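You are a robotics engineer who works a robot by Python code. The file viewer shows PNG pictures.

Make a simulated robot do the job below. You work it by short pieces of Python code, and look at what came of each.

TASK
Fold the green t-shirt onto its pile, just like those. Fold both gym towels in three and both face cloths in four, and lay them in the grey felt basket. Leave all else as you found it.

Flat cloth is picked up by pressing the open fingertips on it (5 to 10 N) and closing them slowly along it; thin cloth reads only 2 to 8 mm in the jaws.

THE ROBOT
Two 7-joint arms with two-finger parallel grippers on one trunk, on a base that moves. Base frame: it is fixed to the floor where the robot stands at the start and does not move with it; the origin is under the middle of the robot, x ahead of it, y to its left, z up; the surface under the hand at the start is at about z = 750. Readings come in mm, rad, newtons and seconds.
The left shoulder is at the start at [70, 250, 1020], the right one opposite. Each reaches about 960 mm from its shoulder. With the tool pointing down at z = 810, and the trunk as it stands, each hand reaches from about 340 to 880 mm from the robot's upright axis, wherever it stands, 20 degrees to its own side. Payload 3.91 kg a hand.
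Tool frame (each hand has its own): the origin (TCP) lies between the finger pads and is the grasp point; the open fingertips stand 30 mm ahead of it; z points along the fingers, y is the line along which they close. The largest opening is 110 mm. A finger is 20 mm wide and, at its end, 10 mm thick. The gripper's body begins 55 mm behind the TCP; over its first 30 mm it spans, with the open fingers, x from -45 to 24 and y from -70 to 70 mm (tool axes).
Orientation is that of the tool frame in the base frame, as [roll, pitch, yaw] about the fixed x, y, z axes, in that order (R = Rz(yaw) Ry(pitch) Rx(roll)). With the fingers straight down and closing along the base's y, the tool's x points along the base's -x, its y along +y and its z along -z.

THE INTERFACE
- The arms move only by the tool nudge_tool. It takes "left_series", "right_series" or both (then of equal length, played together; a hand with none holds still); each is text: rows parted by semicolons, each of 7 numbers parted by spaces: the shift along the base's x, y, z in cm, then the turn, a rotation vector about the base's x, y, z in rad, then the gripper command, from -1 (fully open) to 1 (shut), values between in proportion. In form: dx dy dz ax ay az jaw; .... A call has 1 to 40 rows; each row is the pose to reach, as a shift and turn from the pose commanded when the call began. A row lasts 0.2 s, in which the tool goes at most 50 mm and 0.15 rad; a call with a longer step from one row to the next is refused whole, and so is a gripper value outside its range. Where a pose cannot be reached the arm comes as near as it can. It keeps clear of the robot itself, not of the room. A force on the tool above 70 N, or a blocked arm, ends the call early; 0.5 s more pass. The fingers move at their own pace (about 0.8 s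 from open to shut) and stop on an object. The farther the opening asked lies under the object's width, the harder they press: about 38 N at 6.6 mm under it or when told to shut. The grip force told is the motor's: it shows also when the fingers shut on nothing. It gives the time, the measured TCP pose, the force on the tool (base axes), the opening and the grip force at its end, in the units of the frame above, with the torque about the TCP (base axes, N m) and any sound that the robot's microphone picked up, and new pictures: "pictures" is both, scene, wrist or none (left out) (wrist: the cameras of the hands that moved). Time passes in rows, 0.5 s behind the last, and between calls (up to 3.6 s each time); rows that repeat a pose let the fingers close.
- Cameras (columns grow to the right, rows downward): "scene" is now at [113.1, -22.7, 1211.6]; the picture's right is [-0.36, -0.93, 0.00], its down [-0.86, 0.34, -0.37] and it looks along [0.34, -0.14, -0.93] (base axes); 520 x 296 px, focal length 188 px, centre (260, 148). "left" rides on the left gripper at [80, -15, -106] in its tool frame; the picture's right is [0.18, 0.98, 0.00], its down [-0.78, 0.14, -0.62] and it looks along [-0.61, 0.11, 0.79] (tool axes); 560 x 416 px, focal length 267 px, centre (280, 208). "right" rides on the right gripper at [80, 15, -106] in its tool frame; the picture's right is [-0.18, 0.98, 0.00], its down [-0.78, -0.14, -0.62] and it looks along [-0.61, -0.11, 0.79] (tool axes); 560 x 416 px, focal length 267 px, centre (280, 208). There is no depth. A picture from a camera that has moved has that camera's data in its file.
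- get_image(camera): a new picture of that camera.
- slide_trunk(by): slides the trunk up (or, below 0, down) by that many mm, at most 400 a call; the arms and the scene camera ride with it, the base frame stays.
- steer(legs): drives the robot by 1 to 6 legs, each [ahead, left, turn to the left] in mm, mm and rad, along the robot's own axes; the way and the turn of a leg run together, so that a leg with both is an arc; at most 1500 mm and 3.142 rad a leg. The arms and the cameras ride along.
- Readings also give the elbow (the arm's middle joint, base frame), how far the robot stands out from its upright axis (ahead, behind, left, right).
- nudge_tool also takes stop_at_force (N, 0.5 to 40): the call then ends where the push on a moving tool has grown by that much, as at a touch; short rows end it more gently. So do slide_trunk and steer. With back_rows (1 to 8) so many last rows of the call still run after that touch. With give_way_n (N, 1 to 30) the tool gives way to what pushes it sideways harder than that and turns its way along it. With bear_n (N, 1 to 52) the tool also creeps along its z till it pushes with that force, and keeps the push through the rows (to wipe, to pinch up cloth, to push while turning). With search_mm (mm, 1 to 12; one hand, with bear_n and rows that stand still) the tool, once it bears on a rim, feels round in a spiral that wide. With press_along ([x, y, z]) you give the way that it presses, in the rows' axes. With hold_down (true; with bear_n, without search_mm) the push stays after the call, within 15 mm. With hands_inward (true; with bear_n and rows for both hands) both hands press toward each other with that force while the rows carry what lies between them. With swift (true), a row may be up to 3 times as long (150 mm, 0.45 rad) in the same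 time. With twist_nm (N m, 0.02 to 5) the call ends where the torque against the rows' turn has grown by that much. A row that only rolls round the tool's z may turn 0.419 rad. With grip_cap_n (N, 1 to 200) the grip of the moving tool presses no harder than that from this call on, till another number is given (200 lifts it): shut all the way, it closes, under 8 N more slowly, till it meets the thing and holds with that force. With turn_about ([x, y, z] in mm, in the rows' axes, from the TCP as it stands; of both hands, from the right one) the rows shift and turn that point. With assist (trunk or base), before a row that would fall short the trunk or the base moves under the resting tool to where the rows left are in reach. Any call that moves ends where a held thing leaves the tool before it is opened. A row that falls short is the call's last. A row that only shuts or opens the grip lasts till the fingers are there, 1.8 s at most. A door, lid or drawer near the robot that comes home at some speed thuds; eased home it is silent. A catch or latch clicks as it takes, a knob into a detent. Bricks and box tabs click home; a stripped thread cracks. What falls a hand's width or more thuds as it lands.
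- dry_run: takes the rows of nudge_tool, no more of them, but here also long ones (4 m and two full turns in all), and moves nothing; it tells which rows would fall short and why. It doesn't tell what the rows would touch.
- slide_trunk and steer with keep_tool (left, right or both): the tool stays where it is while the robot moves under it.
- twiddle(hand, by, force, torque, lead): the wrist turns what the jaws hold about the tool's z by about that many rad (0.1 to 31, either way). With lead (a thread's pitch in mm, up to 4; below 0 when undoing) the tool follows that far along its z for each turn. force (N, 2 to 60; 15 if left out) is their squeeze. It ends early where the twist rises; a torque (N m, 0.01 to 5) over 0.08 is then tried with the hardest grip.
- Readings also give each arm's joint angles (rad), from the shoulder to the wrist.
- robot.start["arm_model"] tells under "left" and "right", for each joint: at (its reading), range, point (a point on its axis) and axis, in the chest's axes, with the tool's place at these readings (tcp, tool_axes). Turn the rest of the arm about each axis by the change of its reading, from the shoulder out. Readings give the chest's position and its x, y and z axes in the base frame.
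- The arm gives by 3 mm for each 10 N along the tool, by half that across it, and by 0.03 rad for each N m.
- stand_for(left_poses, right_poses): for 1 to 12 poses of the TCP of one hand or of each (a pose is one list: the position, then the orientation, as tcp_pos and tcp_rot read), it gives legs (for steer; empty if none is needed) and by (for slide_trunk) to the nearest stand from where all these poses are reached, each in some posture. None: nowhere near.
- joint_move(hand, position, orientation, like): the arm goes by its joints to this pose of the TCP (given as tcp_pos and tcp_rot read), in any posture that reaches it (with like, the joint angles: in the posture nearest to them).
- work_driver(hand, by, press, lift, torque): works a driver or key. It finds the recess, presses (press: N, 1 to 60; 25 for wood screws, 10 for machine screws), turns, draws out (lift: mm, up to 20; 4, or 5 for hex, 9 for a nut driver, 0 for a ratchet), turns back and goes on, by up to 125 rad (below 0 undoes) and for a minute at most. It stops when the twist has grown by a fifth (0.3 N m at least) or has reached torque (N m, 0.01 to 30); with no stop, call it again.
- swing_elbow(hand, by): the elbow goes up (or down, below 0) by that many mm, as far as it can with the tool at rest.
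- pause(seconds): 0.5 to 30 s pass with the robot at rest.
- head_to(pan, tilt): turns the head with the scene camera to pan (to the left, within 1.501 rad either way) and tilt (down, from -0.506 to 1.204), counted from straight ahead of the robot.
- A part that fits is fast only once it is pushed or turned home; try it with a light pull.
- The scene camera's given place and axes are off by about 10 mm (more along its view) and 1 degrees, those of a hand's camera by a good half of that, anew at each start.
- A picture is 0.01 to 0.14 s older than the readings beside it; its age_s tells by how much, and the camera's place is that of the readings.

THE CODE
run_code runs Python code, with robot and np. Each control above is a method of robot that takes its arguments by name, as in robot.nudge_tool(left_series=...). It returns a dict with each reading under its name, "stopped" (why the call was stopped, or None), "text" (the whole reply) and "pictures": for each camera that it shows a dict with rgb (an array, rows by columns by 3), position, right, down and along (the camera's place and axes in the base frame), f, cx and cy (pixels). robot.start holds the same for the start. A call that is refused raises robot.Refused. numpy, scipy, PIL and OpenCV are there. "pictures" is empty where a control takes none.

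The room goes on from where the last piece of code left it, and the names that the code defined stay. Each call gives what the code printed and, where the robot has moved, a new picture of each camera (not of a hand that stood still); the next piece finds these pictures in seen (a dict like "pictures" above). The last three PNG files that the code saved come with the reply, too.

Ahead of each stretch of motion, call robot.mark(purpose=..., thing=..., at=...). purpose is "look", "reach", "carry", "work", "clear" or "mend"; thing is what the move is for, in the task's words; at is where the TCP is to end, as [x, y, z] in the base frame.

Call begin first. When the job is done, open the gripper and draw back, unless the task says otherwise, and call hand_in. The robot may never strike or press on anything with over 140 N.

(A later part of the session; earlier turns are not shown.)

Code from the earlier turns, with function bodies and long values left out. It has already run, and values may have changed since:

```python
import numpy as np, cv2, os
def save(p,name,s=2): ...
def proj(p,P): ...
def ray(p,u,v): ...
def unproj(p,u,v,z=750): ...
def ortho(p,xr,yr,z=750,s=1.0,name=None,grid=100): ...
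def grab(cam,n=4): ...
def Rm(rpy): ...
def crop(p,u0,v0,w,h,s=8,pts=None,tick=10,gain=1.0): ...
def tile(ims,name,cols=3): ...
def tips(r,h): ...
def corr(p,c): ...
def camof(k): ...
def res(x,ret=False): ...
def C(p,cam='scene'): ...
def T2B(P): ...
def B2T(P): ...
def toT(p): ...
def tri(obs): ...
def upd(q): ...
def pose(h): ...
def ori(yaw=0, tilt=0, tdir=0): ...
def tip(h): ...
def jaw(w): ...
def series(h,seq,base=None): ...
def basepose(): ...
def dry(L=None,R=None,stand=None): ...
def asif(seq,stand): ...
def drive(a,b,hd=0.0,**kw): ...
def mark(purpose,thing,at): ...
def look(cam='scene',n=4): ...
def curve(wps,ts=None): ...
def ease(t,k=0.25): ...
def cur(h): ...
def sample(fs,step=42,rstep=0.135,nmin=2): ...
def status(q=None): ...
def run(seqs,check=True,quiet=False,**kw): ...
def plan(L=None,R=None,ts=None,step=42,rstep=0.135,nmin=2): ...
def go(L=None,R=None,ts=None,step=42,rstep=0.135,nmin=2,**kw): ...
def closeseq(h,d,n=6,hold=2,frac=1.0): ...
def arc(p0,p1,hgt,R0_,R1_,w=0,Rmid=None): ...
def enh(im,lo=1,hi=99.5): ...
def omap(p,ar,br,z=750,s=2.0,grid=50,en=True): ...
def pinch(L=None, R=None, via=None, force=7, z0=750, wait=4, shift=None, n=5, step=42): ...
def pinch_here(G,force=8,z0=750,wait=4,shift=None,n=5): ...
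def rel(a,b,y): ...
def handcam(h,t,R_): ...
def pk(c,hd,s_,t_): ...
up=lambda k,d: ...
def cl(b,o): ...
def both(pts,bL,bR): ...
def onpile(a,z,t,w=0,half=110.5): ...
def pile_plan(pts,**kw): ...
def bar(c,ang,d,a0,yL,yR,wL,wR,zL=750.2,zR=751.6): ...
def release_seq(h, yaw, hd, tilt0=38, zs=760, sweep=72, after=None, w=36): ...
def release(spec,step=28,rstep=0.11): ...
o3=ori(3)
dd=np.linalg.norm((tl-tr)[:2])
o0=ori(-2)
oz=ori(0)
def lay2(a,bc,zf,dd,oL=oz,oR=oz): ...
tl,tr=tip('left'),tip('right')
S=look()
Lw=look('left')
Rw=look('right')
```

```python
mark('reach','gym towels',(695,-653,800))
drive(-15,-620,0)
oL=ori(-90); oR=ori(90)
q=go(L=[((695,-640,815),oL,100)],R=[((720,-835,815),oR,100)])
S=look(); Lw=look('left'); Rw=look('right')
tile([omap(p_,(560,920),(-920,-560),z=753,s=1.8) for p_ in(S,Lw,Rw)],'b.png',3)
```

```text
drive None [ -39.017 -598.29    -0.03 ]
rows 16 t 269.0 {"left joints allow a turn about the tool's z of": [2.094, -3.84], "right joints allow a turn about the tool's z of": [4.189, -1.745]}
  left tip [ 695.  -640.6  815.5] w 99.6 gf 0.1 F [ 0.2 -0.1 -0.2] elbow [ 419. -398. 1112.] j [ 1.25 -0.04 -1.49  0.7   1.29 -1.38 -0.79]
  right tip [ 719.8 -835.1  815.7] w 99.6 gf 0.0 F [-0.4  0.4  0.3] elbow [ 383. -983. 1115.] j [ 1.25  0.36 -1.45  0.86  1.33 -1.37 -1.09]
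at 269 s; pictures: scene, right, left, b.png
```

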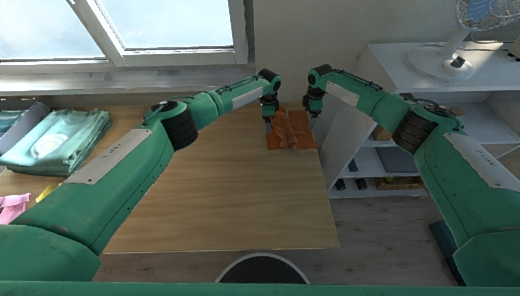

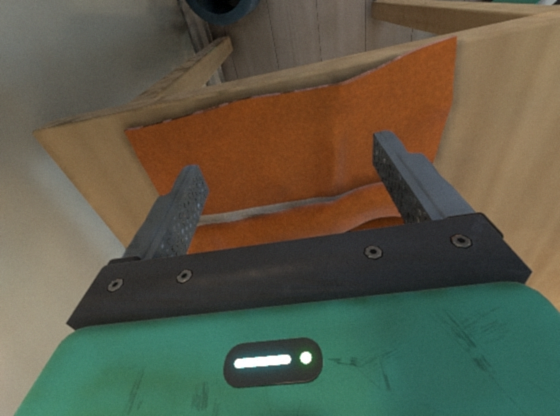

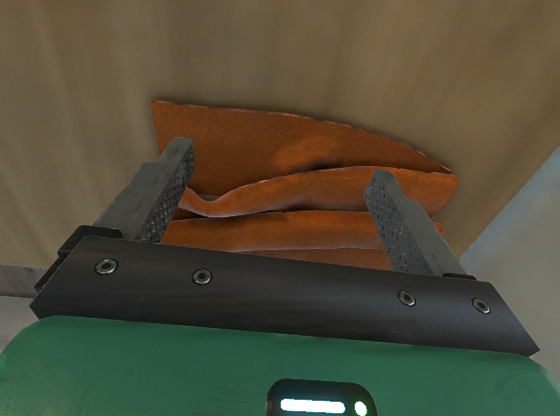

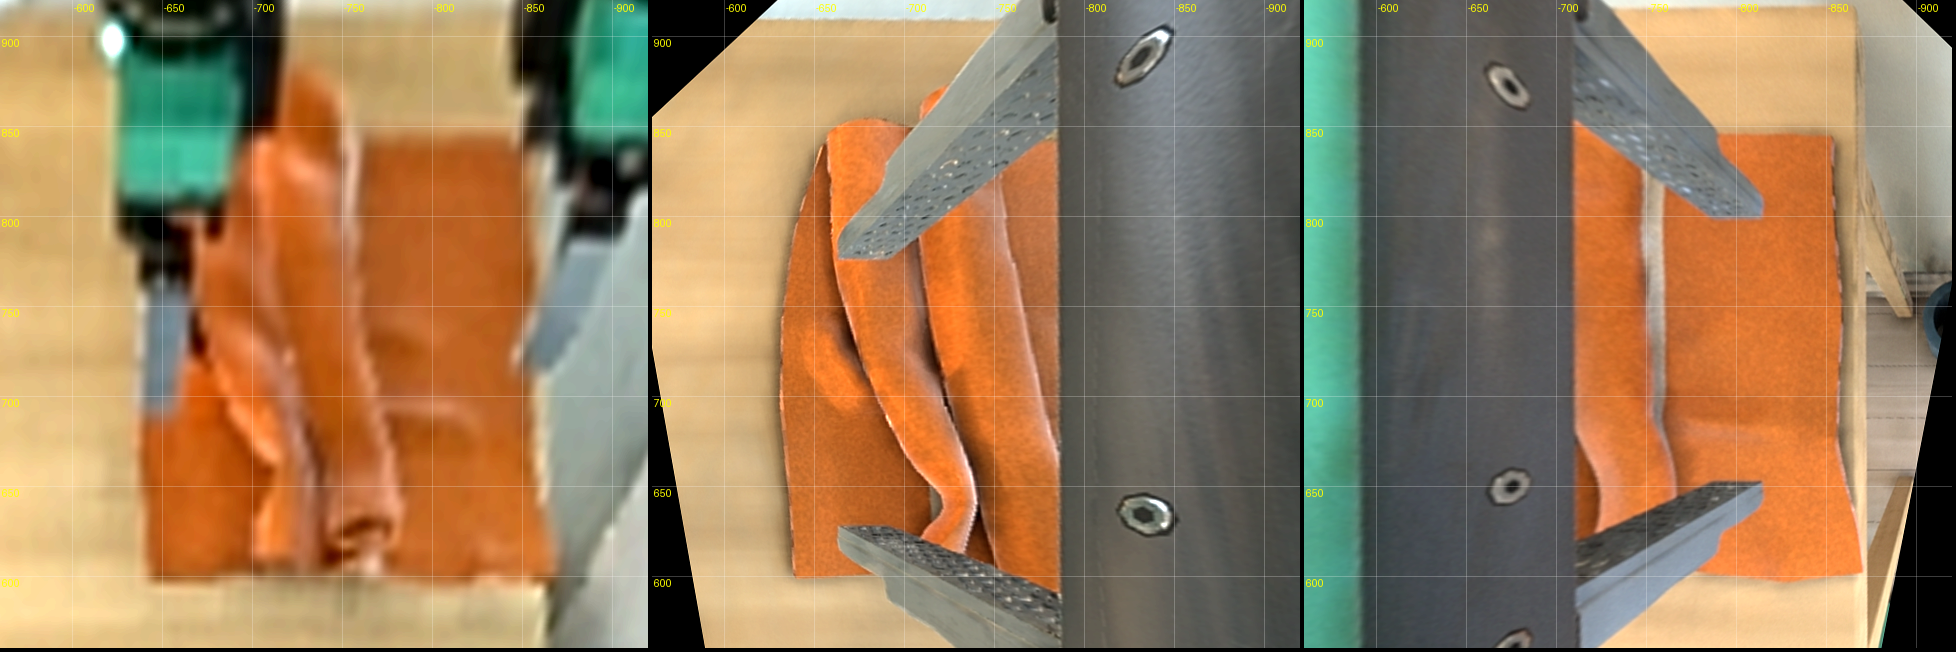

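```python
kL=((703,-648,752),oL,106); kR=((720,-835,753),oR,100)
q=go(L=[up(kL,30),up(kL,5)],R=[up(kR,30),up(kR,5)],quiet=True)
mark('work','gym towels',(570,-385,782))
sl={'left':curve([kL,((660,-520,752),oL,106),((565,-385,752),oL,106)]),'right':curve([kR,((675,-818,753),oR,100),((580,-745,753),oR,100)])}
p=sample(sl,step=26)
q=run({h:[sl[h](0)]*4+p[h] for h in sl},bear_n=8)
S=look(); omap(S,(350,800),(-900,-200),z=753,s=1.8).save('a.png')
```

```text
rows 20 t 275.0 {"left joints allow a turn about the tool's z of": [2.269, -4.538], "right joints allow a turn about the tool's z of": [4.363, -2.269]}
  left tip [ 564.3 -384.8  749.5] w 105.7 gf 0.1 F [ 2.1 -2.2  7.3] elbow [ 321. -117. 1069.] j [ 1.02  0.7  -1.44  1.53  1.16 -1.32 -0.68]
  right tip [ 580.5 -745.6  751.5] w 99.6 gf 0.2 F [ 1.2 -1.5  7.6] elbow [  341. -1020.  1058.] j [ 1.06  0.46 -1.47  1.38  1.14 -1.36 -0.66]
at 275 s; pictures: scene, right, left, a.png
```

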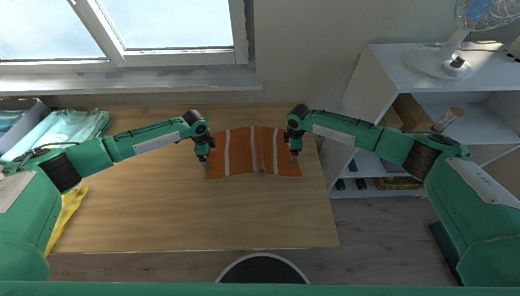

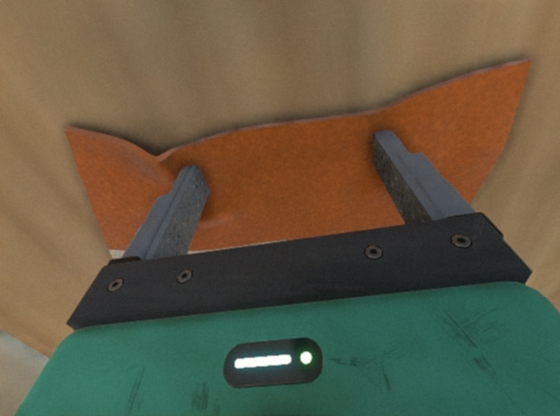

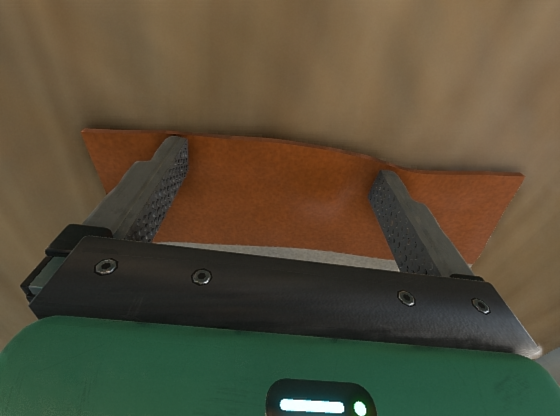

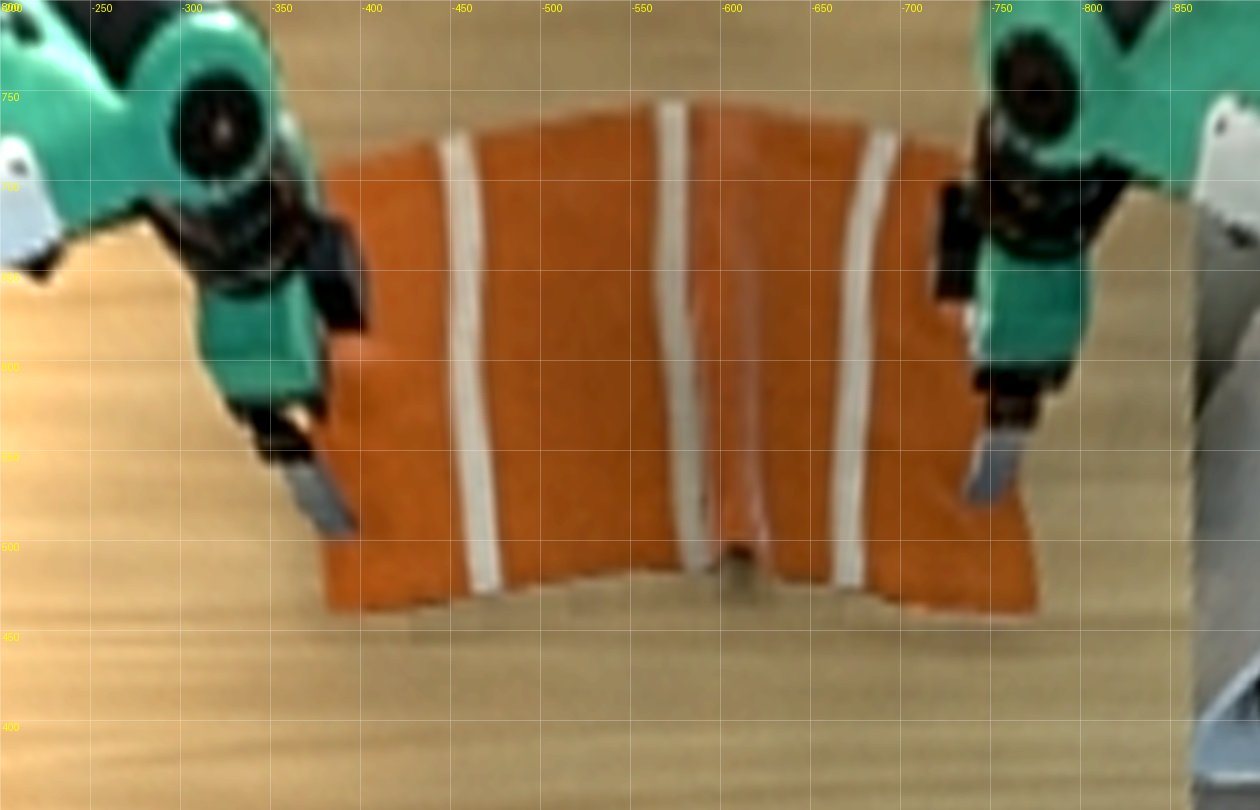

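```python
K=[bar(c,an,d,92.6,-90,90,106,100,749.5,751.5) for c,an,d in[((572.4,-565.2),92.6,361),((565,-548),89,386),((525,-520),48,389),((492,-510),1.5,390)]]
sl={'left':curve([k[0] for k in K],[0,.14,.56,1]),'right':curve([k[1] for k in K],[0,.14,.56,1])}
p=sample(sl,step=27,rstep=0.1)
mark('work','gym towels',(687,-505,780))
q=run(p,bear_n=8)
mark('reach','gym towels',(290,-400,840))
tl,Rl,_=cur('left'); tr,Rr,_=cur('right')
q=go(L=[(tl+[0,0,40],Rl,100),((500,-430,830),ori(-135),70),((295,-395,810),ori(-90),42)],R=[(tr+[0,0,40],Rr,100),((298,-570,815),ori(45),70),((300,-620,810),ori(90),42)],ts=[0,.12,.55,1])
S=look(); Lw=look('left'); Rw=look('right')
tile([omap(S,(200,760),(-720,-280),z=753,s=1.3),omap(Lw,(200,420),(-560,-340),z=753,s=2.6),omap(Rw,(200,420),(-680,-460),z=753,s=2.6)],'a.png',3)
```

```text
rows 26 t 280.6 {"left joints allow a turn about the tool's z of": [0.524, -5.585], "right joints allow a turn about the tool's z of": [2.094, -5.061]}
  left tip [ 686.7 -503.1  749.3] w 105.7 gf 0.0 F [0.6 2.6 8.4] elbow [ 403. -285. 1078.] j [ 1.16  0.24 -1.5   0.9   1.26 -1.29 -2.44]
  right tip [ 296.3 -514.7  752.2] w 99.6 gf 0.0 F [ 0.1 -2.2  8.6] elbow [ 243. -875.  900.] j [ 0.57  0.09 -1.37  1.83  0.6  -1.81  1.48]
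rows 20 t 285.8 {"left joints allow a turn about the tool's z of": [3.316, -3.665], "right joints allow a turn about the tool's z of": [3.316, -3.665]}
  left tip [ 296.5 -398.2  805.4] w 43.2 gf 0.1 F [ 0.4  0.2 -0.2] elbow [ 223.  -36. 1065.] j [ 0.78  0.97 -1.46  2.37  0.87 -1.5  -0.14]
  right tip [ 300.1 -620.6  805.8] w 42.5 gf 0.1 F [-0.5  0.5 -0.1] elbow [ 347. -989. 1041.] j [ 1.04  0.38 -1.7   2.12  0.98 -1.56  0.18]
at 286 s; pictures: scene, right, left, a.png
```

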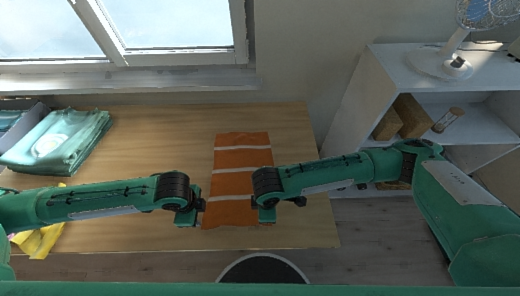

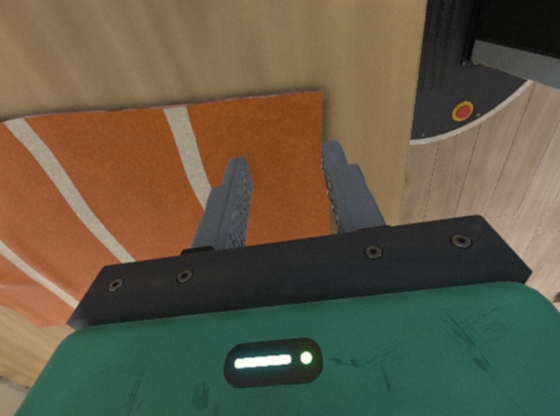

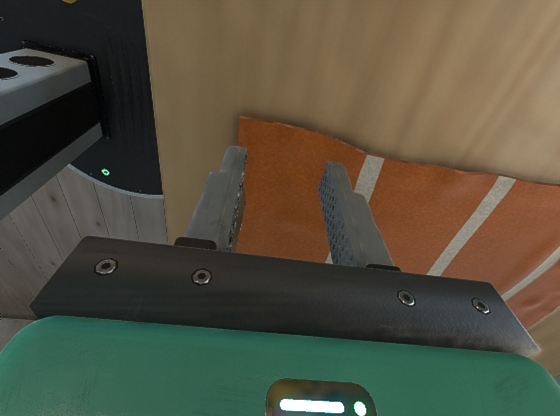

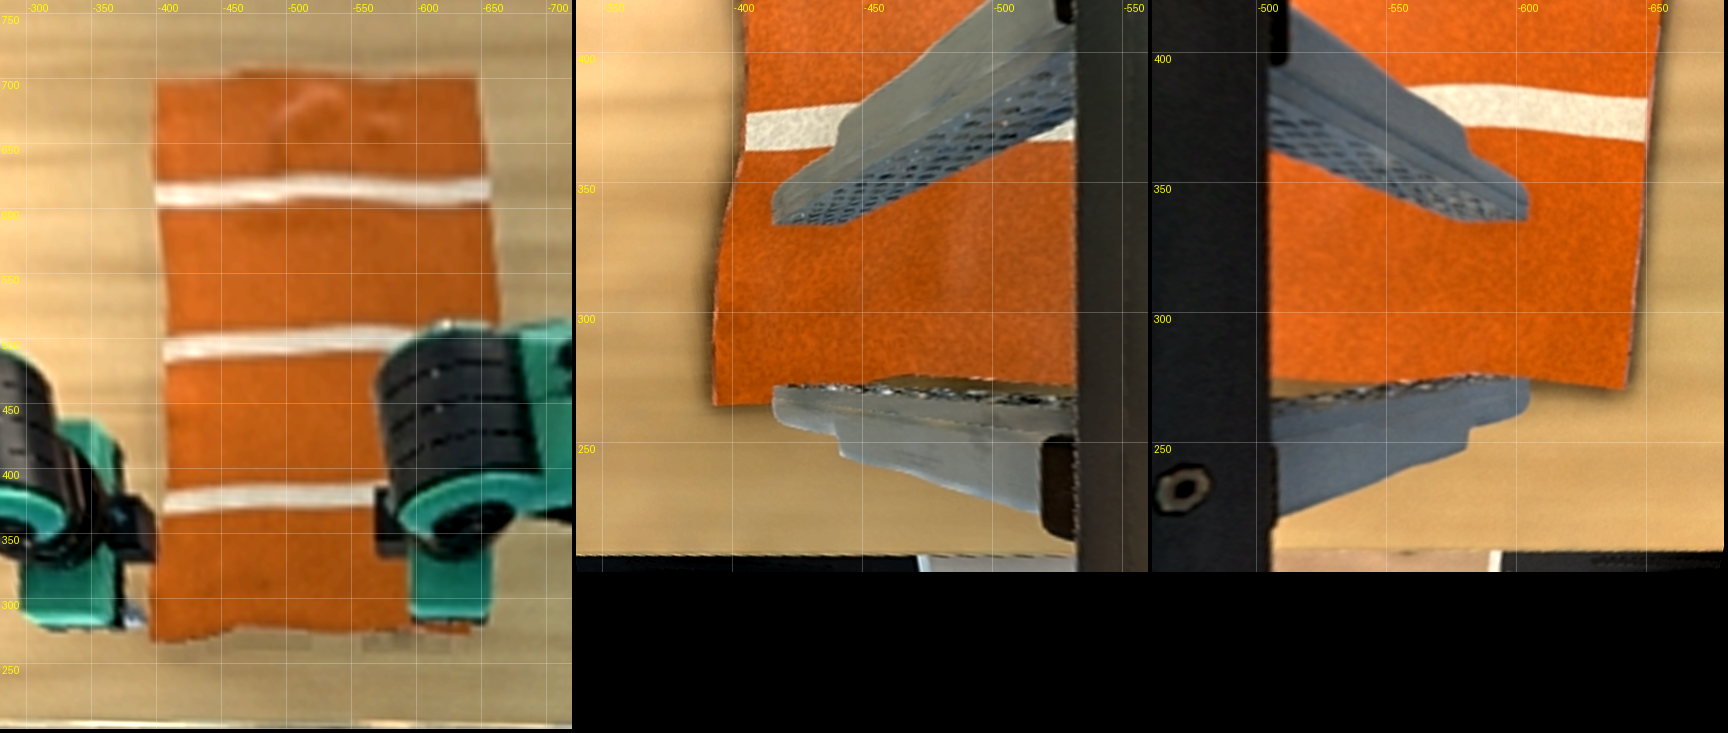

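```python
oL=ori(-90); oR=ori(90)
q=go(L=[((293,-406,764),oL,42)],R=[((299,-630,764),oR,42)],quiet=True)
mark('work','gym towels',(515,-416,790))
q=pinch_here({'left':(293,-406,oL,42),'right':(299,-630,oR,42)},force=8,z0=750,shift={'left':(.9,0,0),'right':(.9,0,0)},n=5)
if min(q['left_gripper_width'],q['right_gripper_width'])>1.5:
    fs={'left':arc(tip('left'),(500,-414,770),68,pose('left')[1],ori(-90,38,180)),
        'right':arc(tip('right'),(506,-640,770),68,pose('right')[1],ori(90,38,180))}
    q=run(sample(fs,step=34,rstep=0.1))
    if min(q['left_gripper_width'],q['right_gripper_width'])>1.5:
        mark('clear','gym towels',(668,-410,835))
        q=release({'left':dict(yaw=-90,hd=0,after=[((606,-412,785),oL,40),((668,-410,805),oL,42)]),'right':dict(yaw=90,hd=0,after=[((612,-638,785),oR,40),((674,-636,805),oR,42)])})
S=look(); Lw=look('left'); Rw=look('right')
tile([omap(S,(360,760),(-720,-340),z=755,s=1.5),omap(Lw,(510,730),(-580,-360),z=753,s=2.6),omap(Rw,(510,730),(-700,-480),z=753,s=2.6)],'c.png',3)
```

```text
rows 13 t 289.6 {'left_mean force': [-1.69, -0.69, 7.29], 'right_mean force': [-2.59, -0.18, 8.01], "left joints allow a turn about the tool's z of": [3.316, -4.538], "right joints allow a turn about the tool's z of": [4.014, -3.491]}
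  left tip [ 309.5 -407.   749.8] w 5.1 gf 11.4 F [-1.7 -0.4  7.1] elbow [ 225.  -53. 1040.] j [ 0.73  0.91 -1.49  2.22  0.8  -1.42 -0.19]
  right tip [ 316.5 -629.   751.5] w 4.4 gf 37.9 F [-2.6 -0.1 10.7] elbow [ 333. -996. 1024.] j [ 0.99  0.4  -1.74  2.01  0.91 -1.47  0.1 ]
rows 11 t 292.7 {"left joints allow a turn about the tool's z of": [2.094, -3.84], "right joints allow a turn about the tool's z of": [3.84, -2.094]}
  left tip [ 501.5 -413.2  766.9] w 3.7 gf 38.5 F [-0.4  1.2  0.8] elbow [ 353. -190. 1040.] j [ 1.    0.49 -1.35  1.18  1.55 -1.83 -0.84]
  right tip [ 506.9 -641.   766.9] w 4.1 gf 38.2 F [-0.9  0.7  0.5] elbow [ 382. -883. 1055.] j [ 1.1   0.11 -1.52  0.9   1.67 -1.76 -0.78]
rows 18 t 297.4 {"left joints allow a turn about the tool's z of": [2.094, -4.712], "right joints allow a turn about the tool's z of": [3.84, -2.094]}
  left tip [ 667.1 -409.4  805.3] w 39.8 gf 0.1 F [ 0.2  0.2 -0.2] elbow [ 373. -185. 1082.] j [ 1.12  0.5  -1.33  1.21  1.2  -1.45 -0.86]
  right tip [ 674.  -635.7  804.9] w 42.8 gf 0.1 F [-0.5  0.4  0.2] elbow [ 402. -883. 1104.] j [ 1.24  0.1  -1.52  0.92  1.3  -1.38 -0.77]
at 297 s; pictures: scene, right, left, c.png
```

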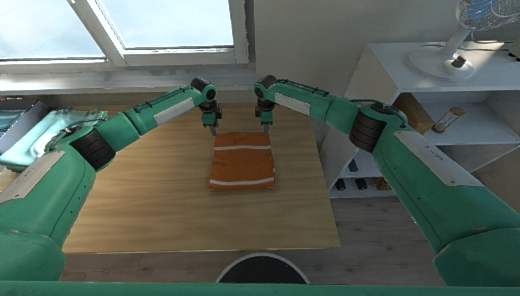

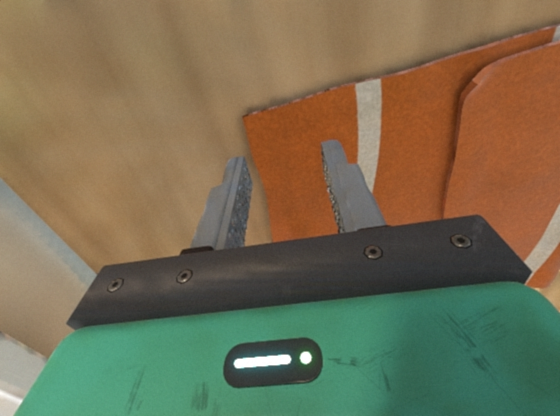

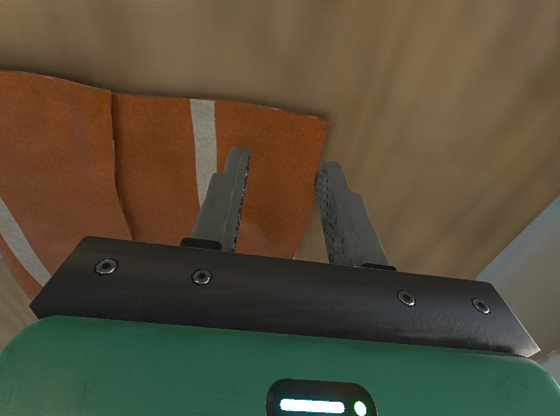

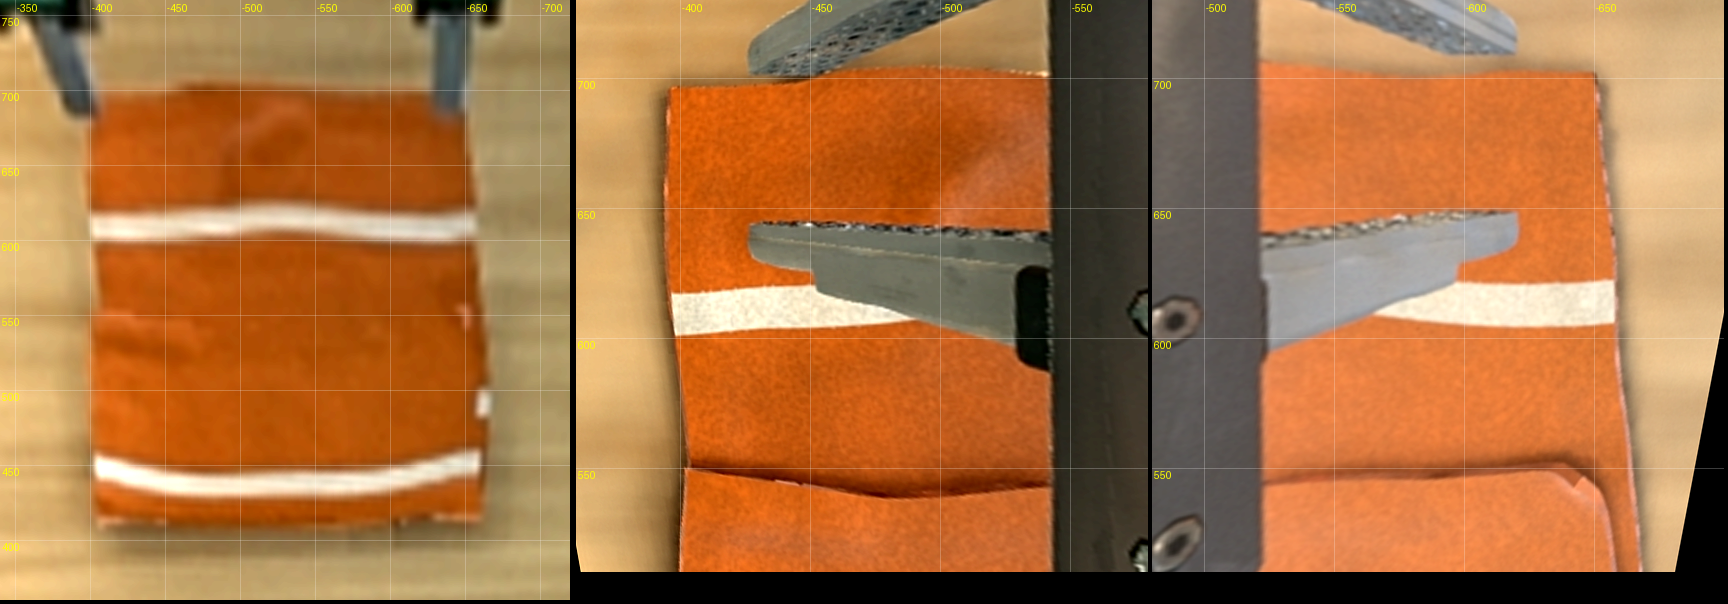

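```python
q=go(L=[((668,-408,764),oL,42)],R=[((674,-637,764),oR,42)],quiet=True)
mark('work','gym towels',(443,-414,795))
q=pinch_here({'left':(668,-408,oL,42),'right':(674,-637,oR,42)},force=8,z0=750,shift={'left':(-.9,0,0),'right':(-.9,0,0)},n=5)
if min(q['left_gripper_width'],q['right_gripper_width'])>1.5:
    fs={'left':arc(tip('left'),(462,-414,774),70,pose('left')[1],ori(-90,38,0)),
        'right':arc(tip('right'),(462,-645,774),70,pose('right')[1],ori(90,38,0))}
    q=run(sample(fs,step=34,rstep=0.1))
    if min(q['left_gripper_width'],q['right_gripper_width'])>1.5:
        mark('clear','gym towels',(478,-430,845))
        q=release({'left':dict(yaw=-90,hd=180,zs=766,sweep=66,after=[((394,-415,795),ori(-85),40),((476,-432,815),ori(0),50)]),'right':dict(yaw=90,hd=180,zs=766,sweep=66,after=[((394,-644,795),ori(85),40),((478,-630,815),ori(0),50)])})
S=look(); Lw=look('left'); Rw=look('right')
tile([omap(p_,(360,620),(-700,-350),z=760,s=1.8) for p_ in(S,Lw,Rw)],'b.png',3)
```

```text
rows 13 t 301.2 {'left_mean force': [2.16, 0.81, 7.92], 'right_mean force': [1.19, 0.92, 7.81], "left joints allow a turn about the tool's z of": [2.094, -4.712], "right joints allow a turn about the tool's z of": [3.84, -2.094]}
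  left tip [ 651.6 -408.   748.7] w 4.1 gf 38.5 F [2.3 0.  8.1] elbow [ 360. -188. 1055.] j [ 1.04  0.49 -1.34  1.18  1.15 -1.35 -0.87]
  right tip [ 657.2 -637.   751.3] w 4.1 gf 38.0 F [ 1.3 -0.   8.1] elbow [ 392. -878. 1078.] j [ 1.17  0.09 -1.56  0.88  1.26 -1.3  -0.78]
rows 12 t 304.1 {"left joints allow a turn about the tool's z of": [3.665, -4.538], "right joints allow a turn about the tool's z of": [4.189, -3.84]}
  left tip [ 459.9 -413.7  769.5] w 3.7 gf 37.5 F [ 1.  -1.5  0.1] elbow [ 230.  -65. 1027.] j [ 0.71  0.86 -1.49  2.13  0.12 -1.29 -0.06]
  right tip [ 460.7 -645.5  770.3] w 3.7 gf 38.1 F [-0.   0.2 -0.4] elbow [  340. -1005.  1042.] j [ 1.04  0.42 -1.85  1.96  0.26 -1.44  0.22]
rows 31 t 310.7 {"left joints allow a turn about the tool's z of": [4.189, -2.269], "right joints allow a turn about the tool's z of": [2.094, -4.363]}
  left tip [ 476.1 -431.9  815.7] w 50.7 gf 0.1 F [ 0.2 -0.2  0.1] elbow [ 281. -117. 1014.] j [ 0.79  0.69 -1.11  1.9   1.   -1.67  1.08]
  right tip [ 478.3 -630.3  814.6] w 48.6 gf 0.1 F [-0.7  0.4  0.3] elbow [ 345. -976. 1028.] j [ 1.    0.34 -1.38  1.7   1.03 -1.62  1.26]
at 311 s; pictures: scene, right, left, b.png
```

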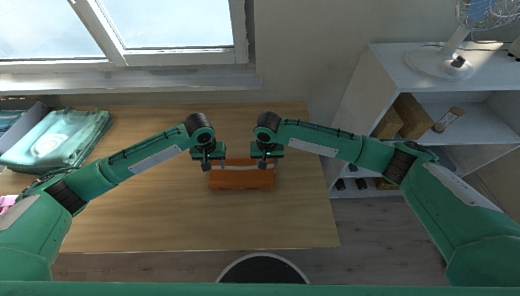

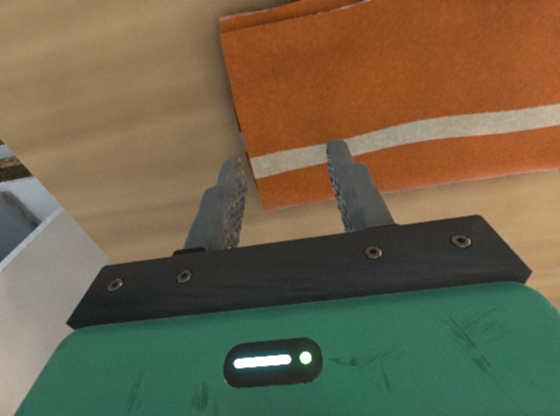

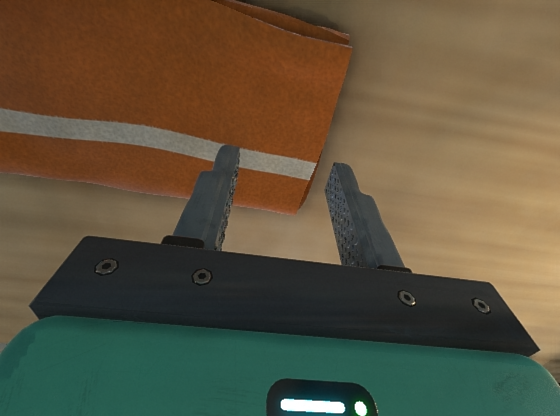

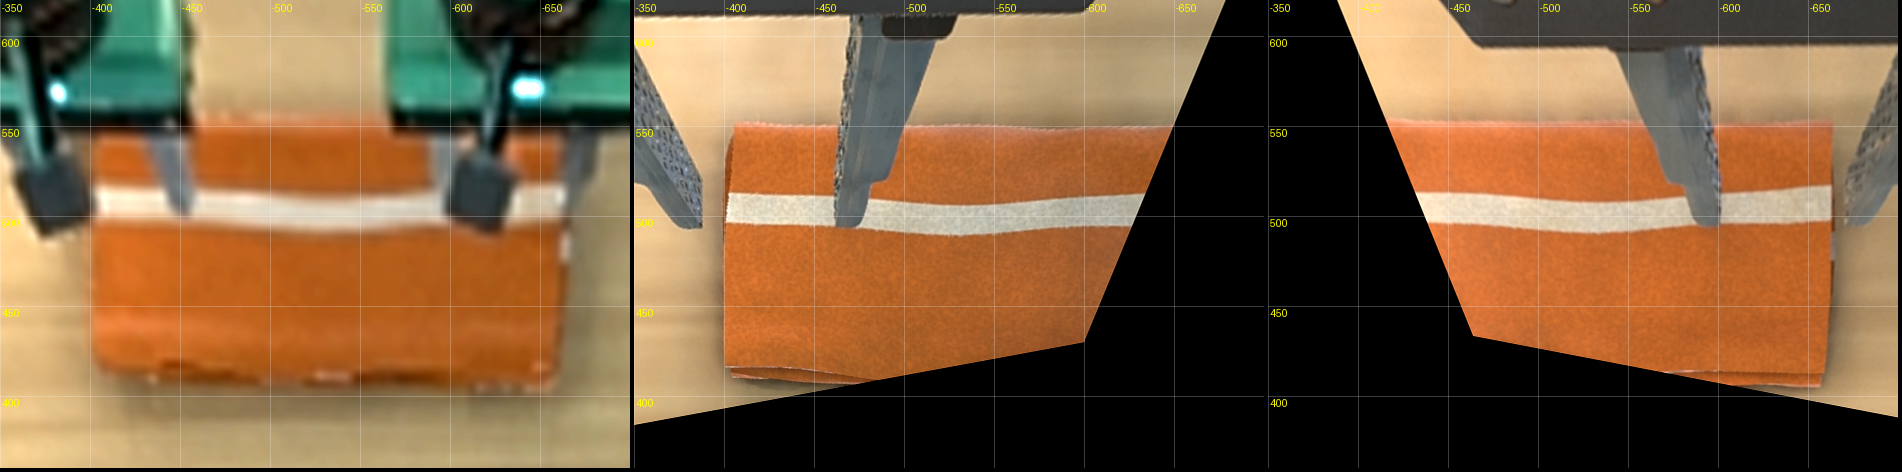

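```python
mark('reach','gym towels',(480,-435,786))
q=go(L=[((480,-435,772),oz,50)],R=[((480,-628,772),oz,50)],quiet=True)
q=pinch_here({'left':(480,-435,oz,50),'right':(480,-628,oz,50)},force=9,z0=755,shift={'left':(0,-.85,0),'right':(0,.85,0)},n=6)
if min(q['left_gripper_width'],q['right_gripper_width'])>9.5:
    mark('carry','gym towels',(540,-520,945))
    tl,tr=tip('left'),tip('right'); dd=np.linalg.norm((tl-tr)[:2]); print(dd); o0=ori(-1.7)
    q=go(L=[(tl+[2,-2,50],oz,0),((552,-615+dd/2,915),o0,0)],R=[(tr+[2,-2,47],oz,0),((547,-615-dd/2,915),o0,0)],quiet=True)
    mark('carry','gym towels',(680,780,945))
    drive(95,715,0); status()
    S=look(); save(S,'a.png',3)
```

```text
rows 14 t 314.6 {'left_mean force': [-1.22, 2.96, 9.23], 'right_mean force': [0.42, -2.75, 8.54], "left joints allow a turn about the tool's z of": [4.363, -2.793], "right joints allow a turn about the tool's z of": [2.443, -4.363]}
  left tip [ 480.5 -454.7  754.4] w 12.6 gf 36.1 F [-0.   3.2  9.3] elbow [ 281. -142.  990.] j [ 0.74  0.61 -1.17  1.77  0.9  -1.57  1.05]
  right tip [ 480.4 -609.1  757.3] w 11.6 gf 37.7 F [-0.4 -2.7  8.3] elbow [ 336. -949. 1003.] j [ 0.93  0.27 -1.41  1.57  0.96 -1.54  1.22]
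154.418593038234
drive None [ 98.853 706.154  -0.007]
  left tip [690.1 775.7 911.6] w 12.6 gf 36.0 F [ 0.4 -0.1 -0.5] elbow [ 507. 1093. 1060.] j [ 1.06  0.41 -1.14  1.66  1.12 -1.79  1.1 ]
  right tip [689.1 623.  911.5] w 11.2 gf 38.5 F [-0.6  0.2  0. ] elbow [ 507.  301. 1081.] j [ 1.13  0.43 -1.23  1.66  1.18 -1.73  1.12]
at 323 s; pictures: scene, right, left, a.png
```

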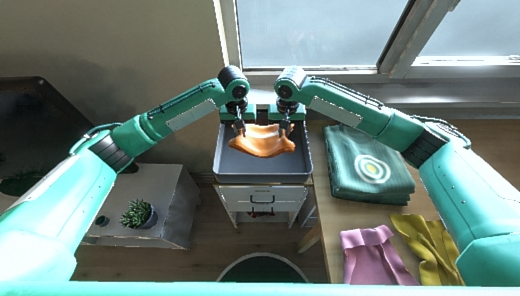

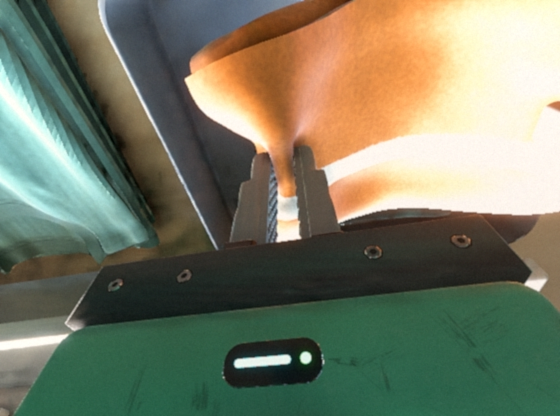

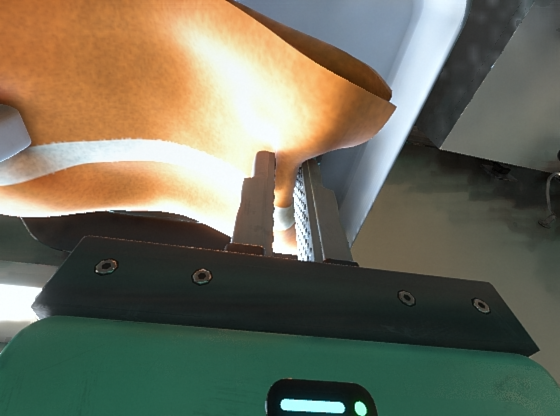

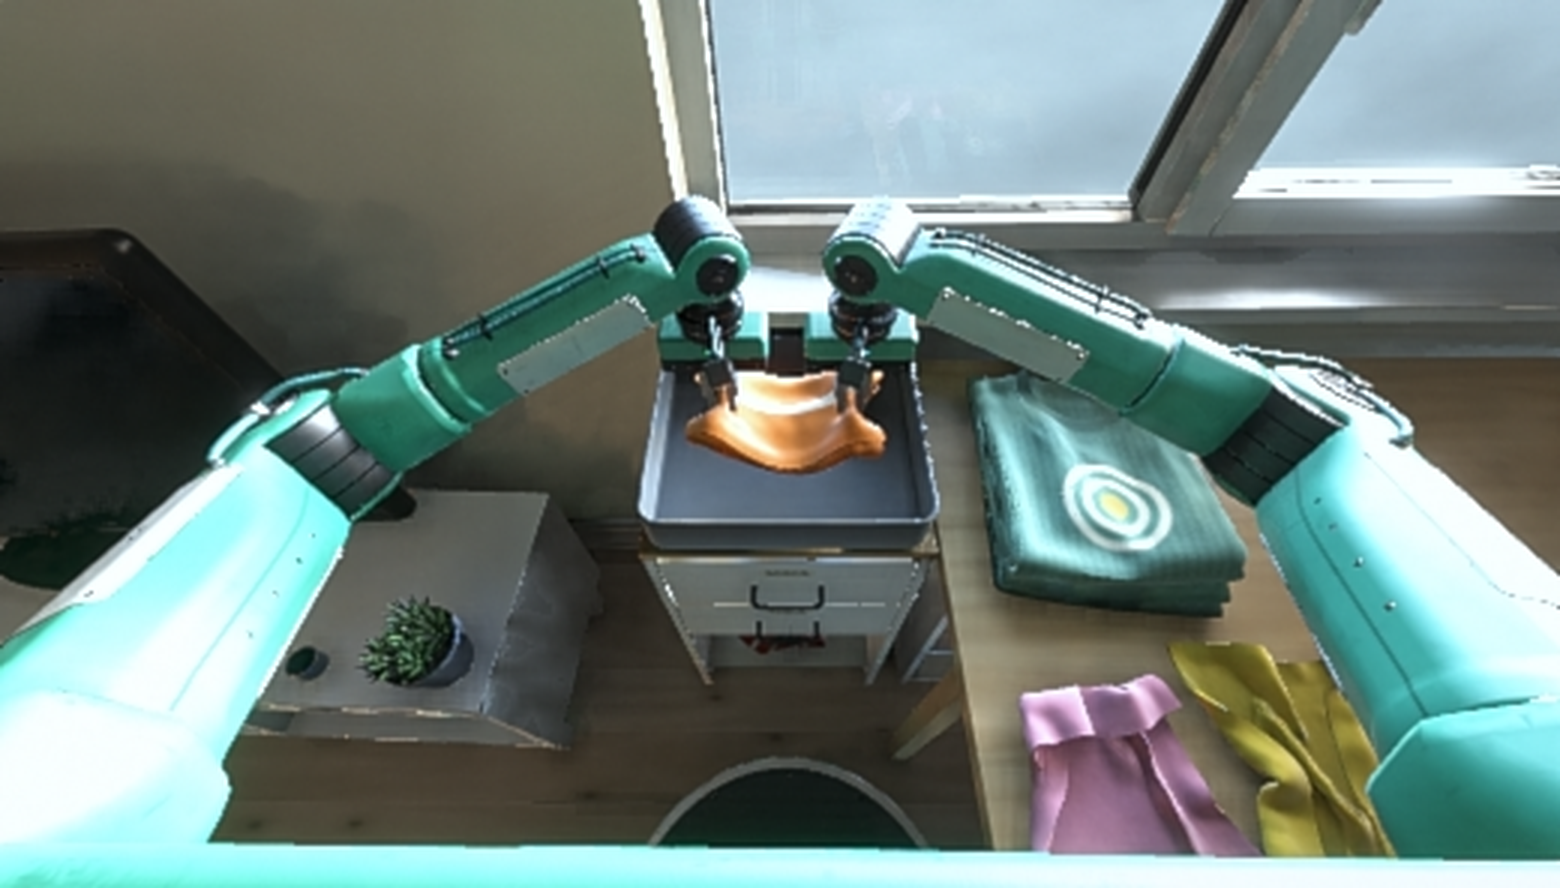

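```python
mark('carry','gym towels',(814,776,797))
q=lay2(815,699,761,155)
mark('clear','gym towels',(690,820,955))
tl,tr=tip('left'),tip('right')
q=go(L=[(tl+[0,6,3],oz,52),(tl+[0,35,3],oz,32),(tl+[-3,39,30],oz,32),((770,825,880),oz,50),((680,820,925),oz,60)],
     R=[(tr+[0,-6,3],oz,52),(tr+[0,-35,3],oz,32),(tr+[-3,-39,30],oz,32),((770,570,880),oz,50),((680,570,925),oz,60)],step=26)
S=look(); Lw=look('left'); Rw=look('right')
tile([omap(p_,(560,930),(490,910),z=778,s=1.5) for p_ in(S,Lw,Rw)],'b.png',3)
```

```text
rows 11 t 328.5 {"left joints allow a turn about the tool's z of": [3.665, -2.443], "right joints allow a turn about the tool's z of": [2.443, -3.665]}
  left tip [815.  794.5 773.3] w 54.1 gf 1.3 F [ 1.1 -2.   3. ] elbow [ 520. 1020. 1043.] j [ 1.04  0.22 -1.2   0.99  1.02 -1.47  0.7 ]
  right tip [814.2 603.9 774.4] w 54.4 gf 1.2 F [-1.2  2.5  3.3] elbow [ 521.  380. 1055.] j [ 1.08  0.22 -1.28  0.98  1.08 -1.44  0.7 ]
rows 14 t 332.6 {"left joints allow a turn about the tool's z of": [4.189, -1.92], "right joints allow a turn about the tool's z of": [2.094, -4.014]}
  left tip [679.8 821.  923.1] w 59.5 gf 0.1 F [0.2 0.  0.2] elbow [ 496. 1137. 1081.] j [ 1.1   0.53 -1.18  1.74  1.19 -1.77  1.1 ]
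  right tip [679.9 568.9 924.2] w 59.8 gf 0.1 F [-0.2  0.5  0. ] elbow [ 486.  255. 1087.] j [ 1.11  0.55 -1.19  1.75  1.2  -1.75  1.08]
at 333 s; pictures: scene, right, left, b.png
```

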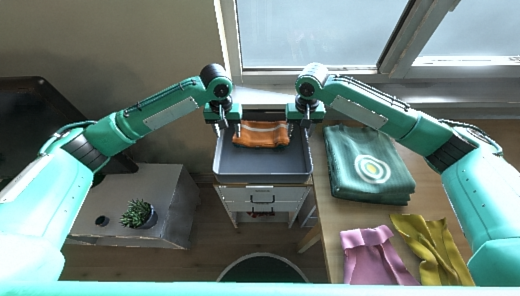

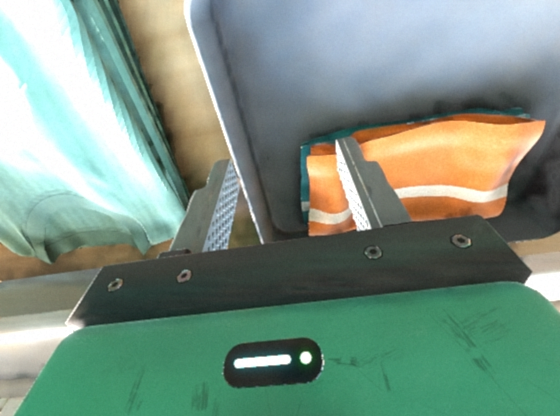

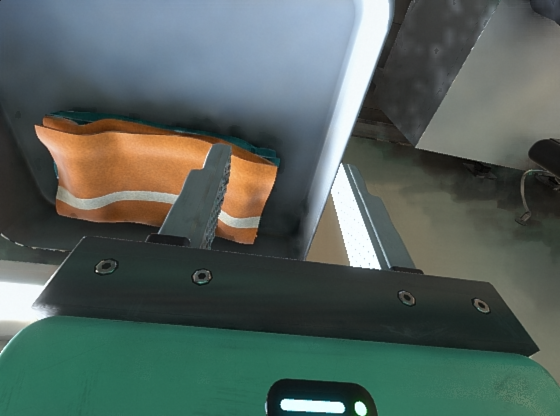

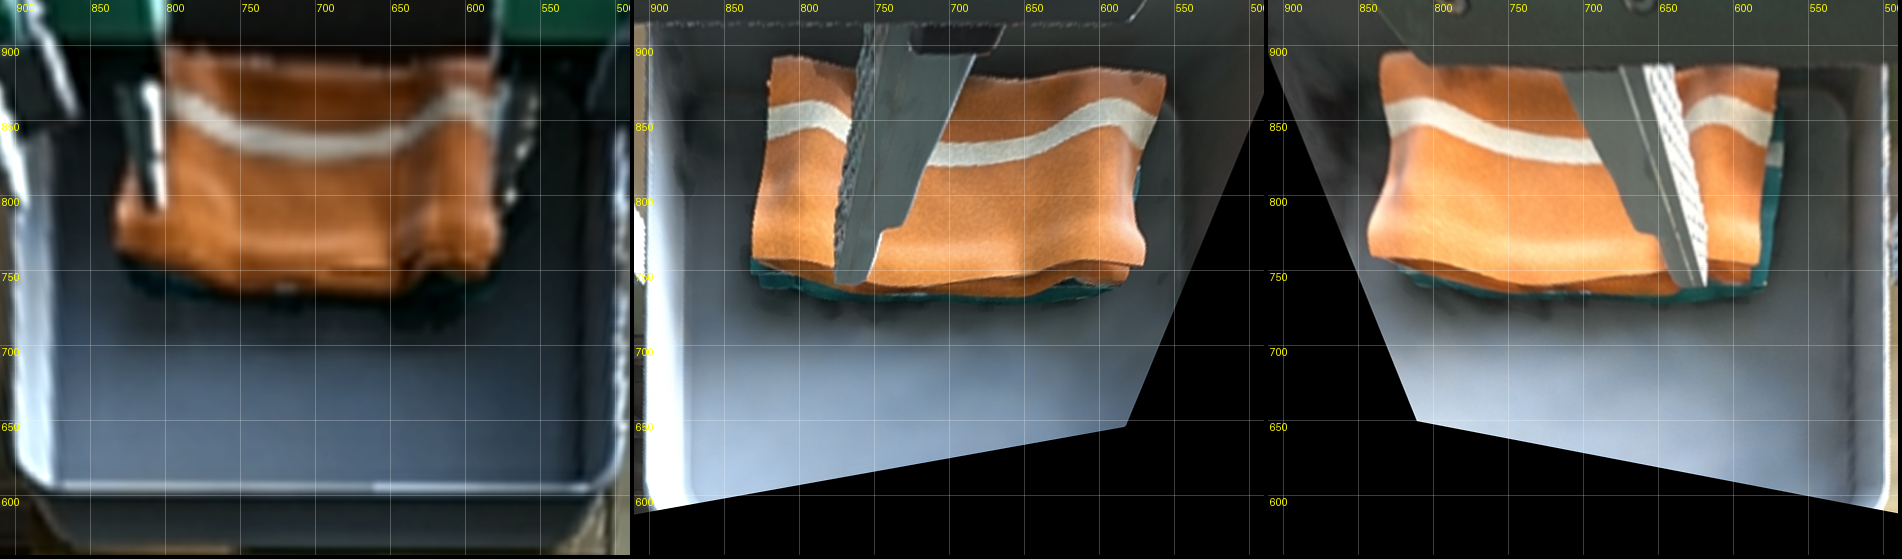

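```python
mark('work','gym towels',(815,832,802))
kL=((815,818,776),oz,0); kR=((815,592,777),oz,0)
q=go(L=[((790,818,860),oz,10),up(kL,22),up(kL,4)],R=[((790,590,860),oz,10),up(kR,22),up(kR,4)],quiet=True)
s={'left':[kL]*4+[((815,818+d,776),oz,0) for d in(3,7,11,14,14)],'right':[kR]*4+[((815,592-d,777),oz,0) for d in(3,7,11,14,14)]}
q=run(s,bear_n=4)
mark('clear','gym towels',(620,820,955))
tl,tr=tip('left'),tip('right')
q=go(L=[(tl+[0,2,30],oz,0),((760,830,875),oz,20),((640,820,925),oz,50)],R=[(tr+[0,-2,30],oz,0),((760,575,875),oz,20),((640,570,925),oz,50)],quiet=True)
S=look(); Lw=look('left'); Rw=look('right')
tile([omap(p_,(560,930),(490,910),z=778,s=1.5) for p_ in(S,Lw,Rw)],'b.png',3)
```

```text
rows 9 t 336.5 {"left joints allow a turn about the tool's z of": [3.665, -2.443], "right joints allow a turn about the tool's z of": [2.443, -3.665]}
  left tip [814.7 831.7 766.9] w 0.0 gf 29.2 F [0.2 0.  0.5] elbow [ 515. 1051. 1048.] j [ 1.05  0.3  -1.25  1.03  1.06 -1.44  0.69]
  right tip [815.2 578.7 775.7] w 0.0 gf 29.2 F [-0.3  0.5  1.5] elbow [ 517.  361. 1055.] j [ 1.08  0.27 -1.27  1.01  1.09 -1.44  0.69]
at 339 s; pictures: scene, right, left, b.png
```

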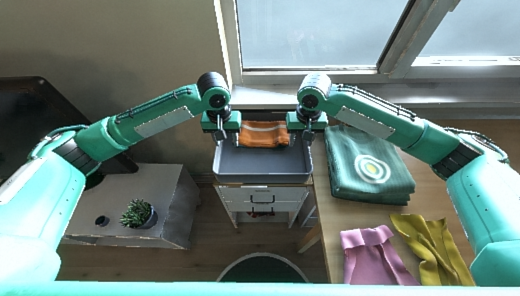

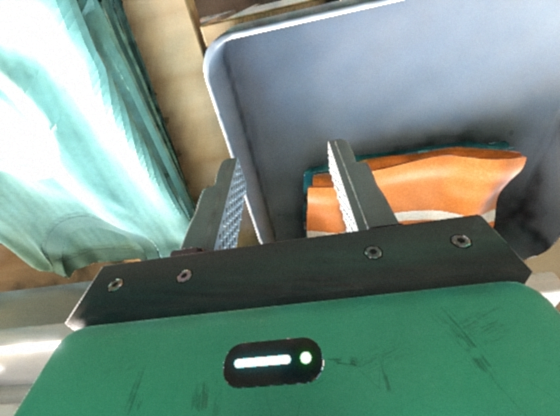

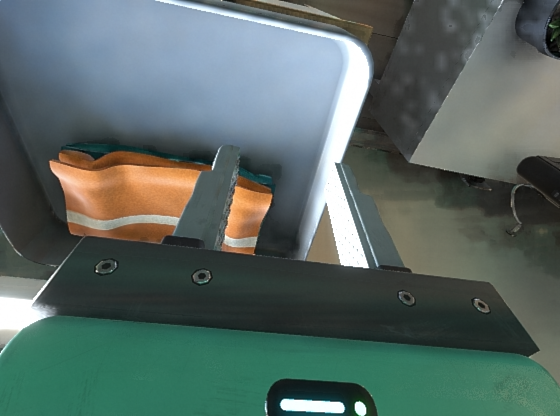

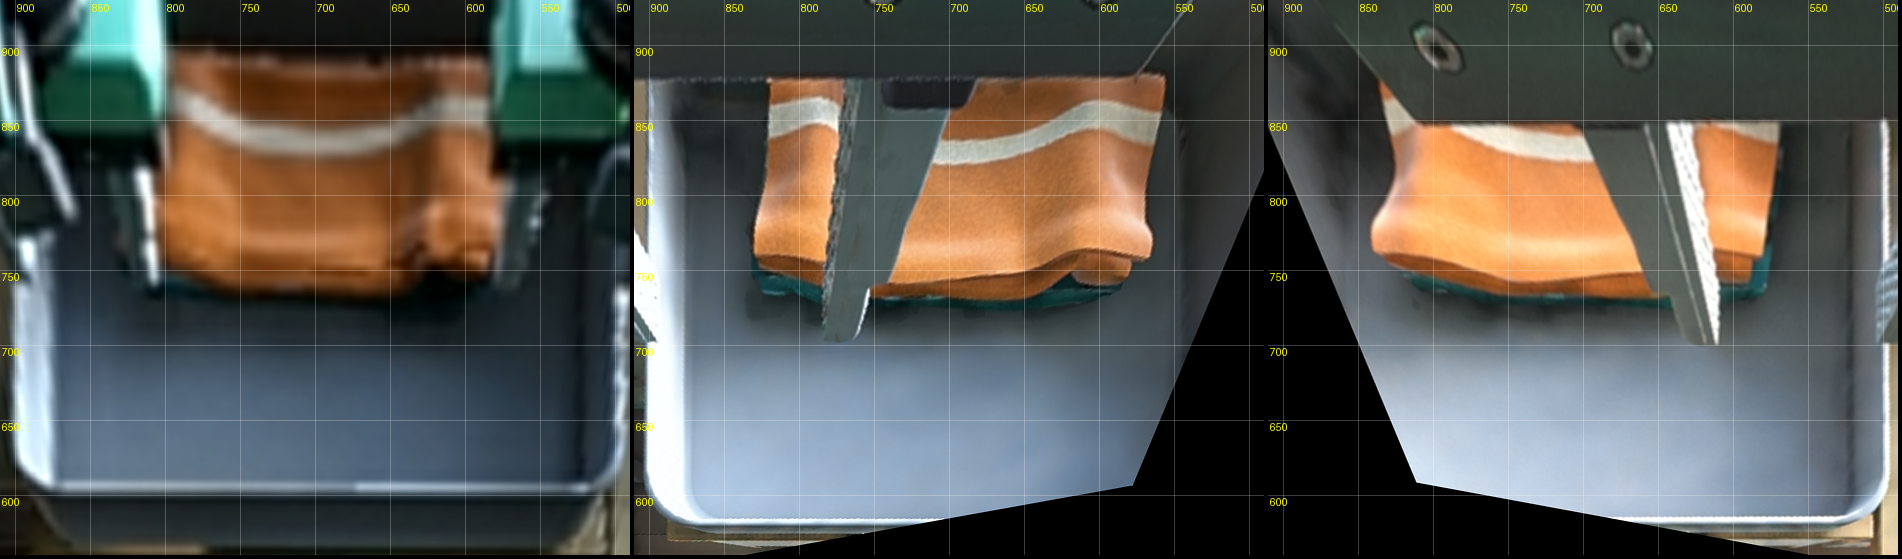

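```python
mark('reach','face cloths',(430,235,850))
drive(-45,120,0)
S=look(n=8); omap(S,(170,500),(30,520),z=756,s=2.8).save('a.png')
q=go(L=[((425,240,835),ori(-90),44)],R=[((425,70,835),ori(90),44)])
Lw=look('left'); Rw=look('right')
tile([omap(p_,(170,490),(30,290),z=756,s=3) for p_ in(Lw,Rw)],'b.png',2)
```

```text
drive None [-44.667 121.155  -0.013]
rows 16 t 346.5 {"left joints allow a turn about the tool's z of": [2.793, -3.491], "right joints allow a turn about the tool's z of": [3.491, -2.967]}
  left tip [424.6 239.5 834.9] w 44.9 gf 0.1 F [ 0.2 -0.2 -0.4] elbow [ 319.  595. 1078.] j [ 1.07  0.65 -1.48  2.    1.11 -1.54 -0.23]
  right tip [424.4  69.3 834.8] w 44.9 gf 0.0 F [-0.2  0.3  0. ] elbow [ 346. -294. 1065.] j [ 1.08  0.47 -1.5   1.91  1.11 -1.57 -0.16]
at 346 s; pictures: scene, right, left, a.png, b.png
```

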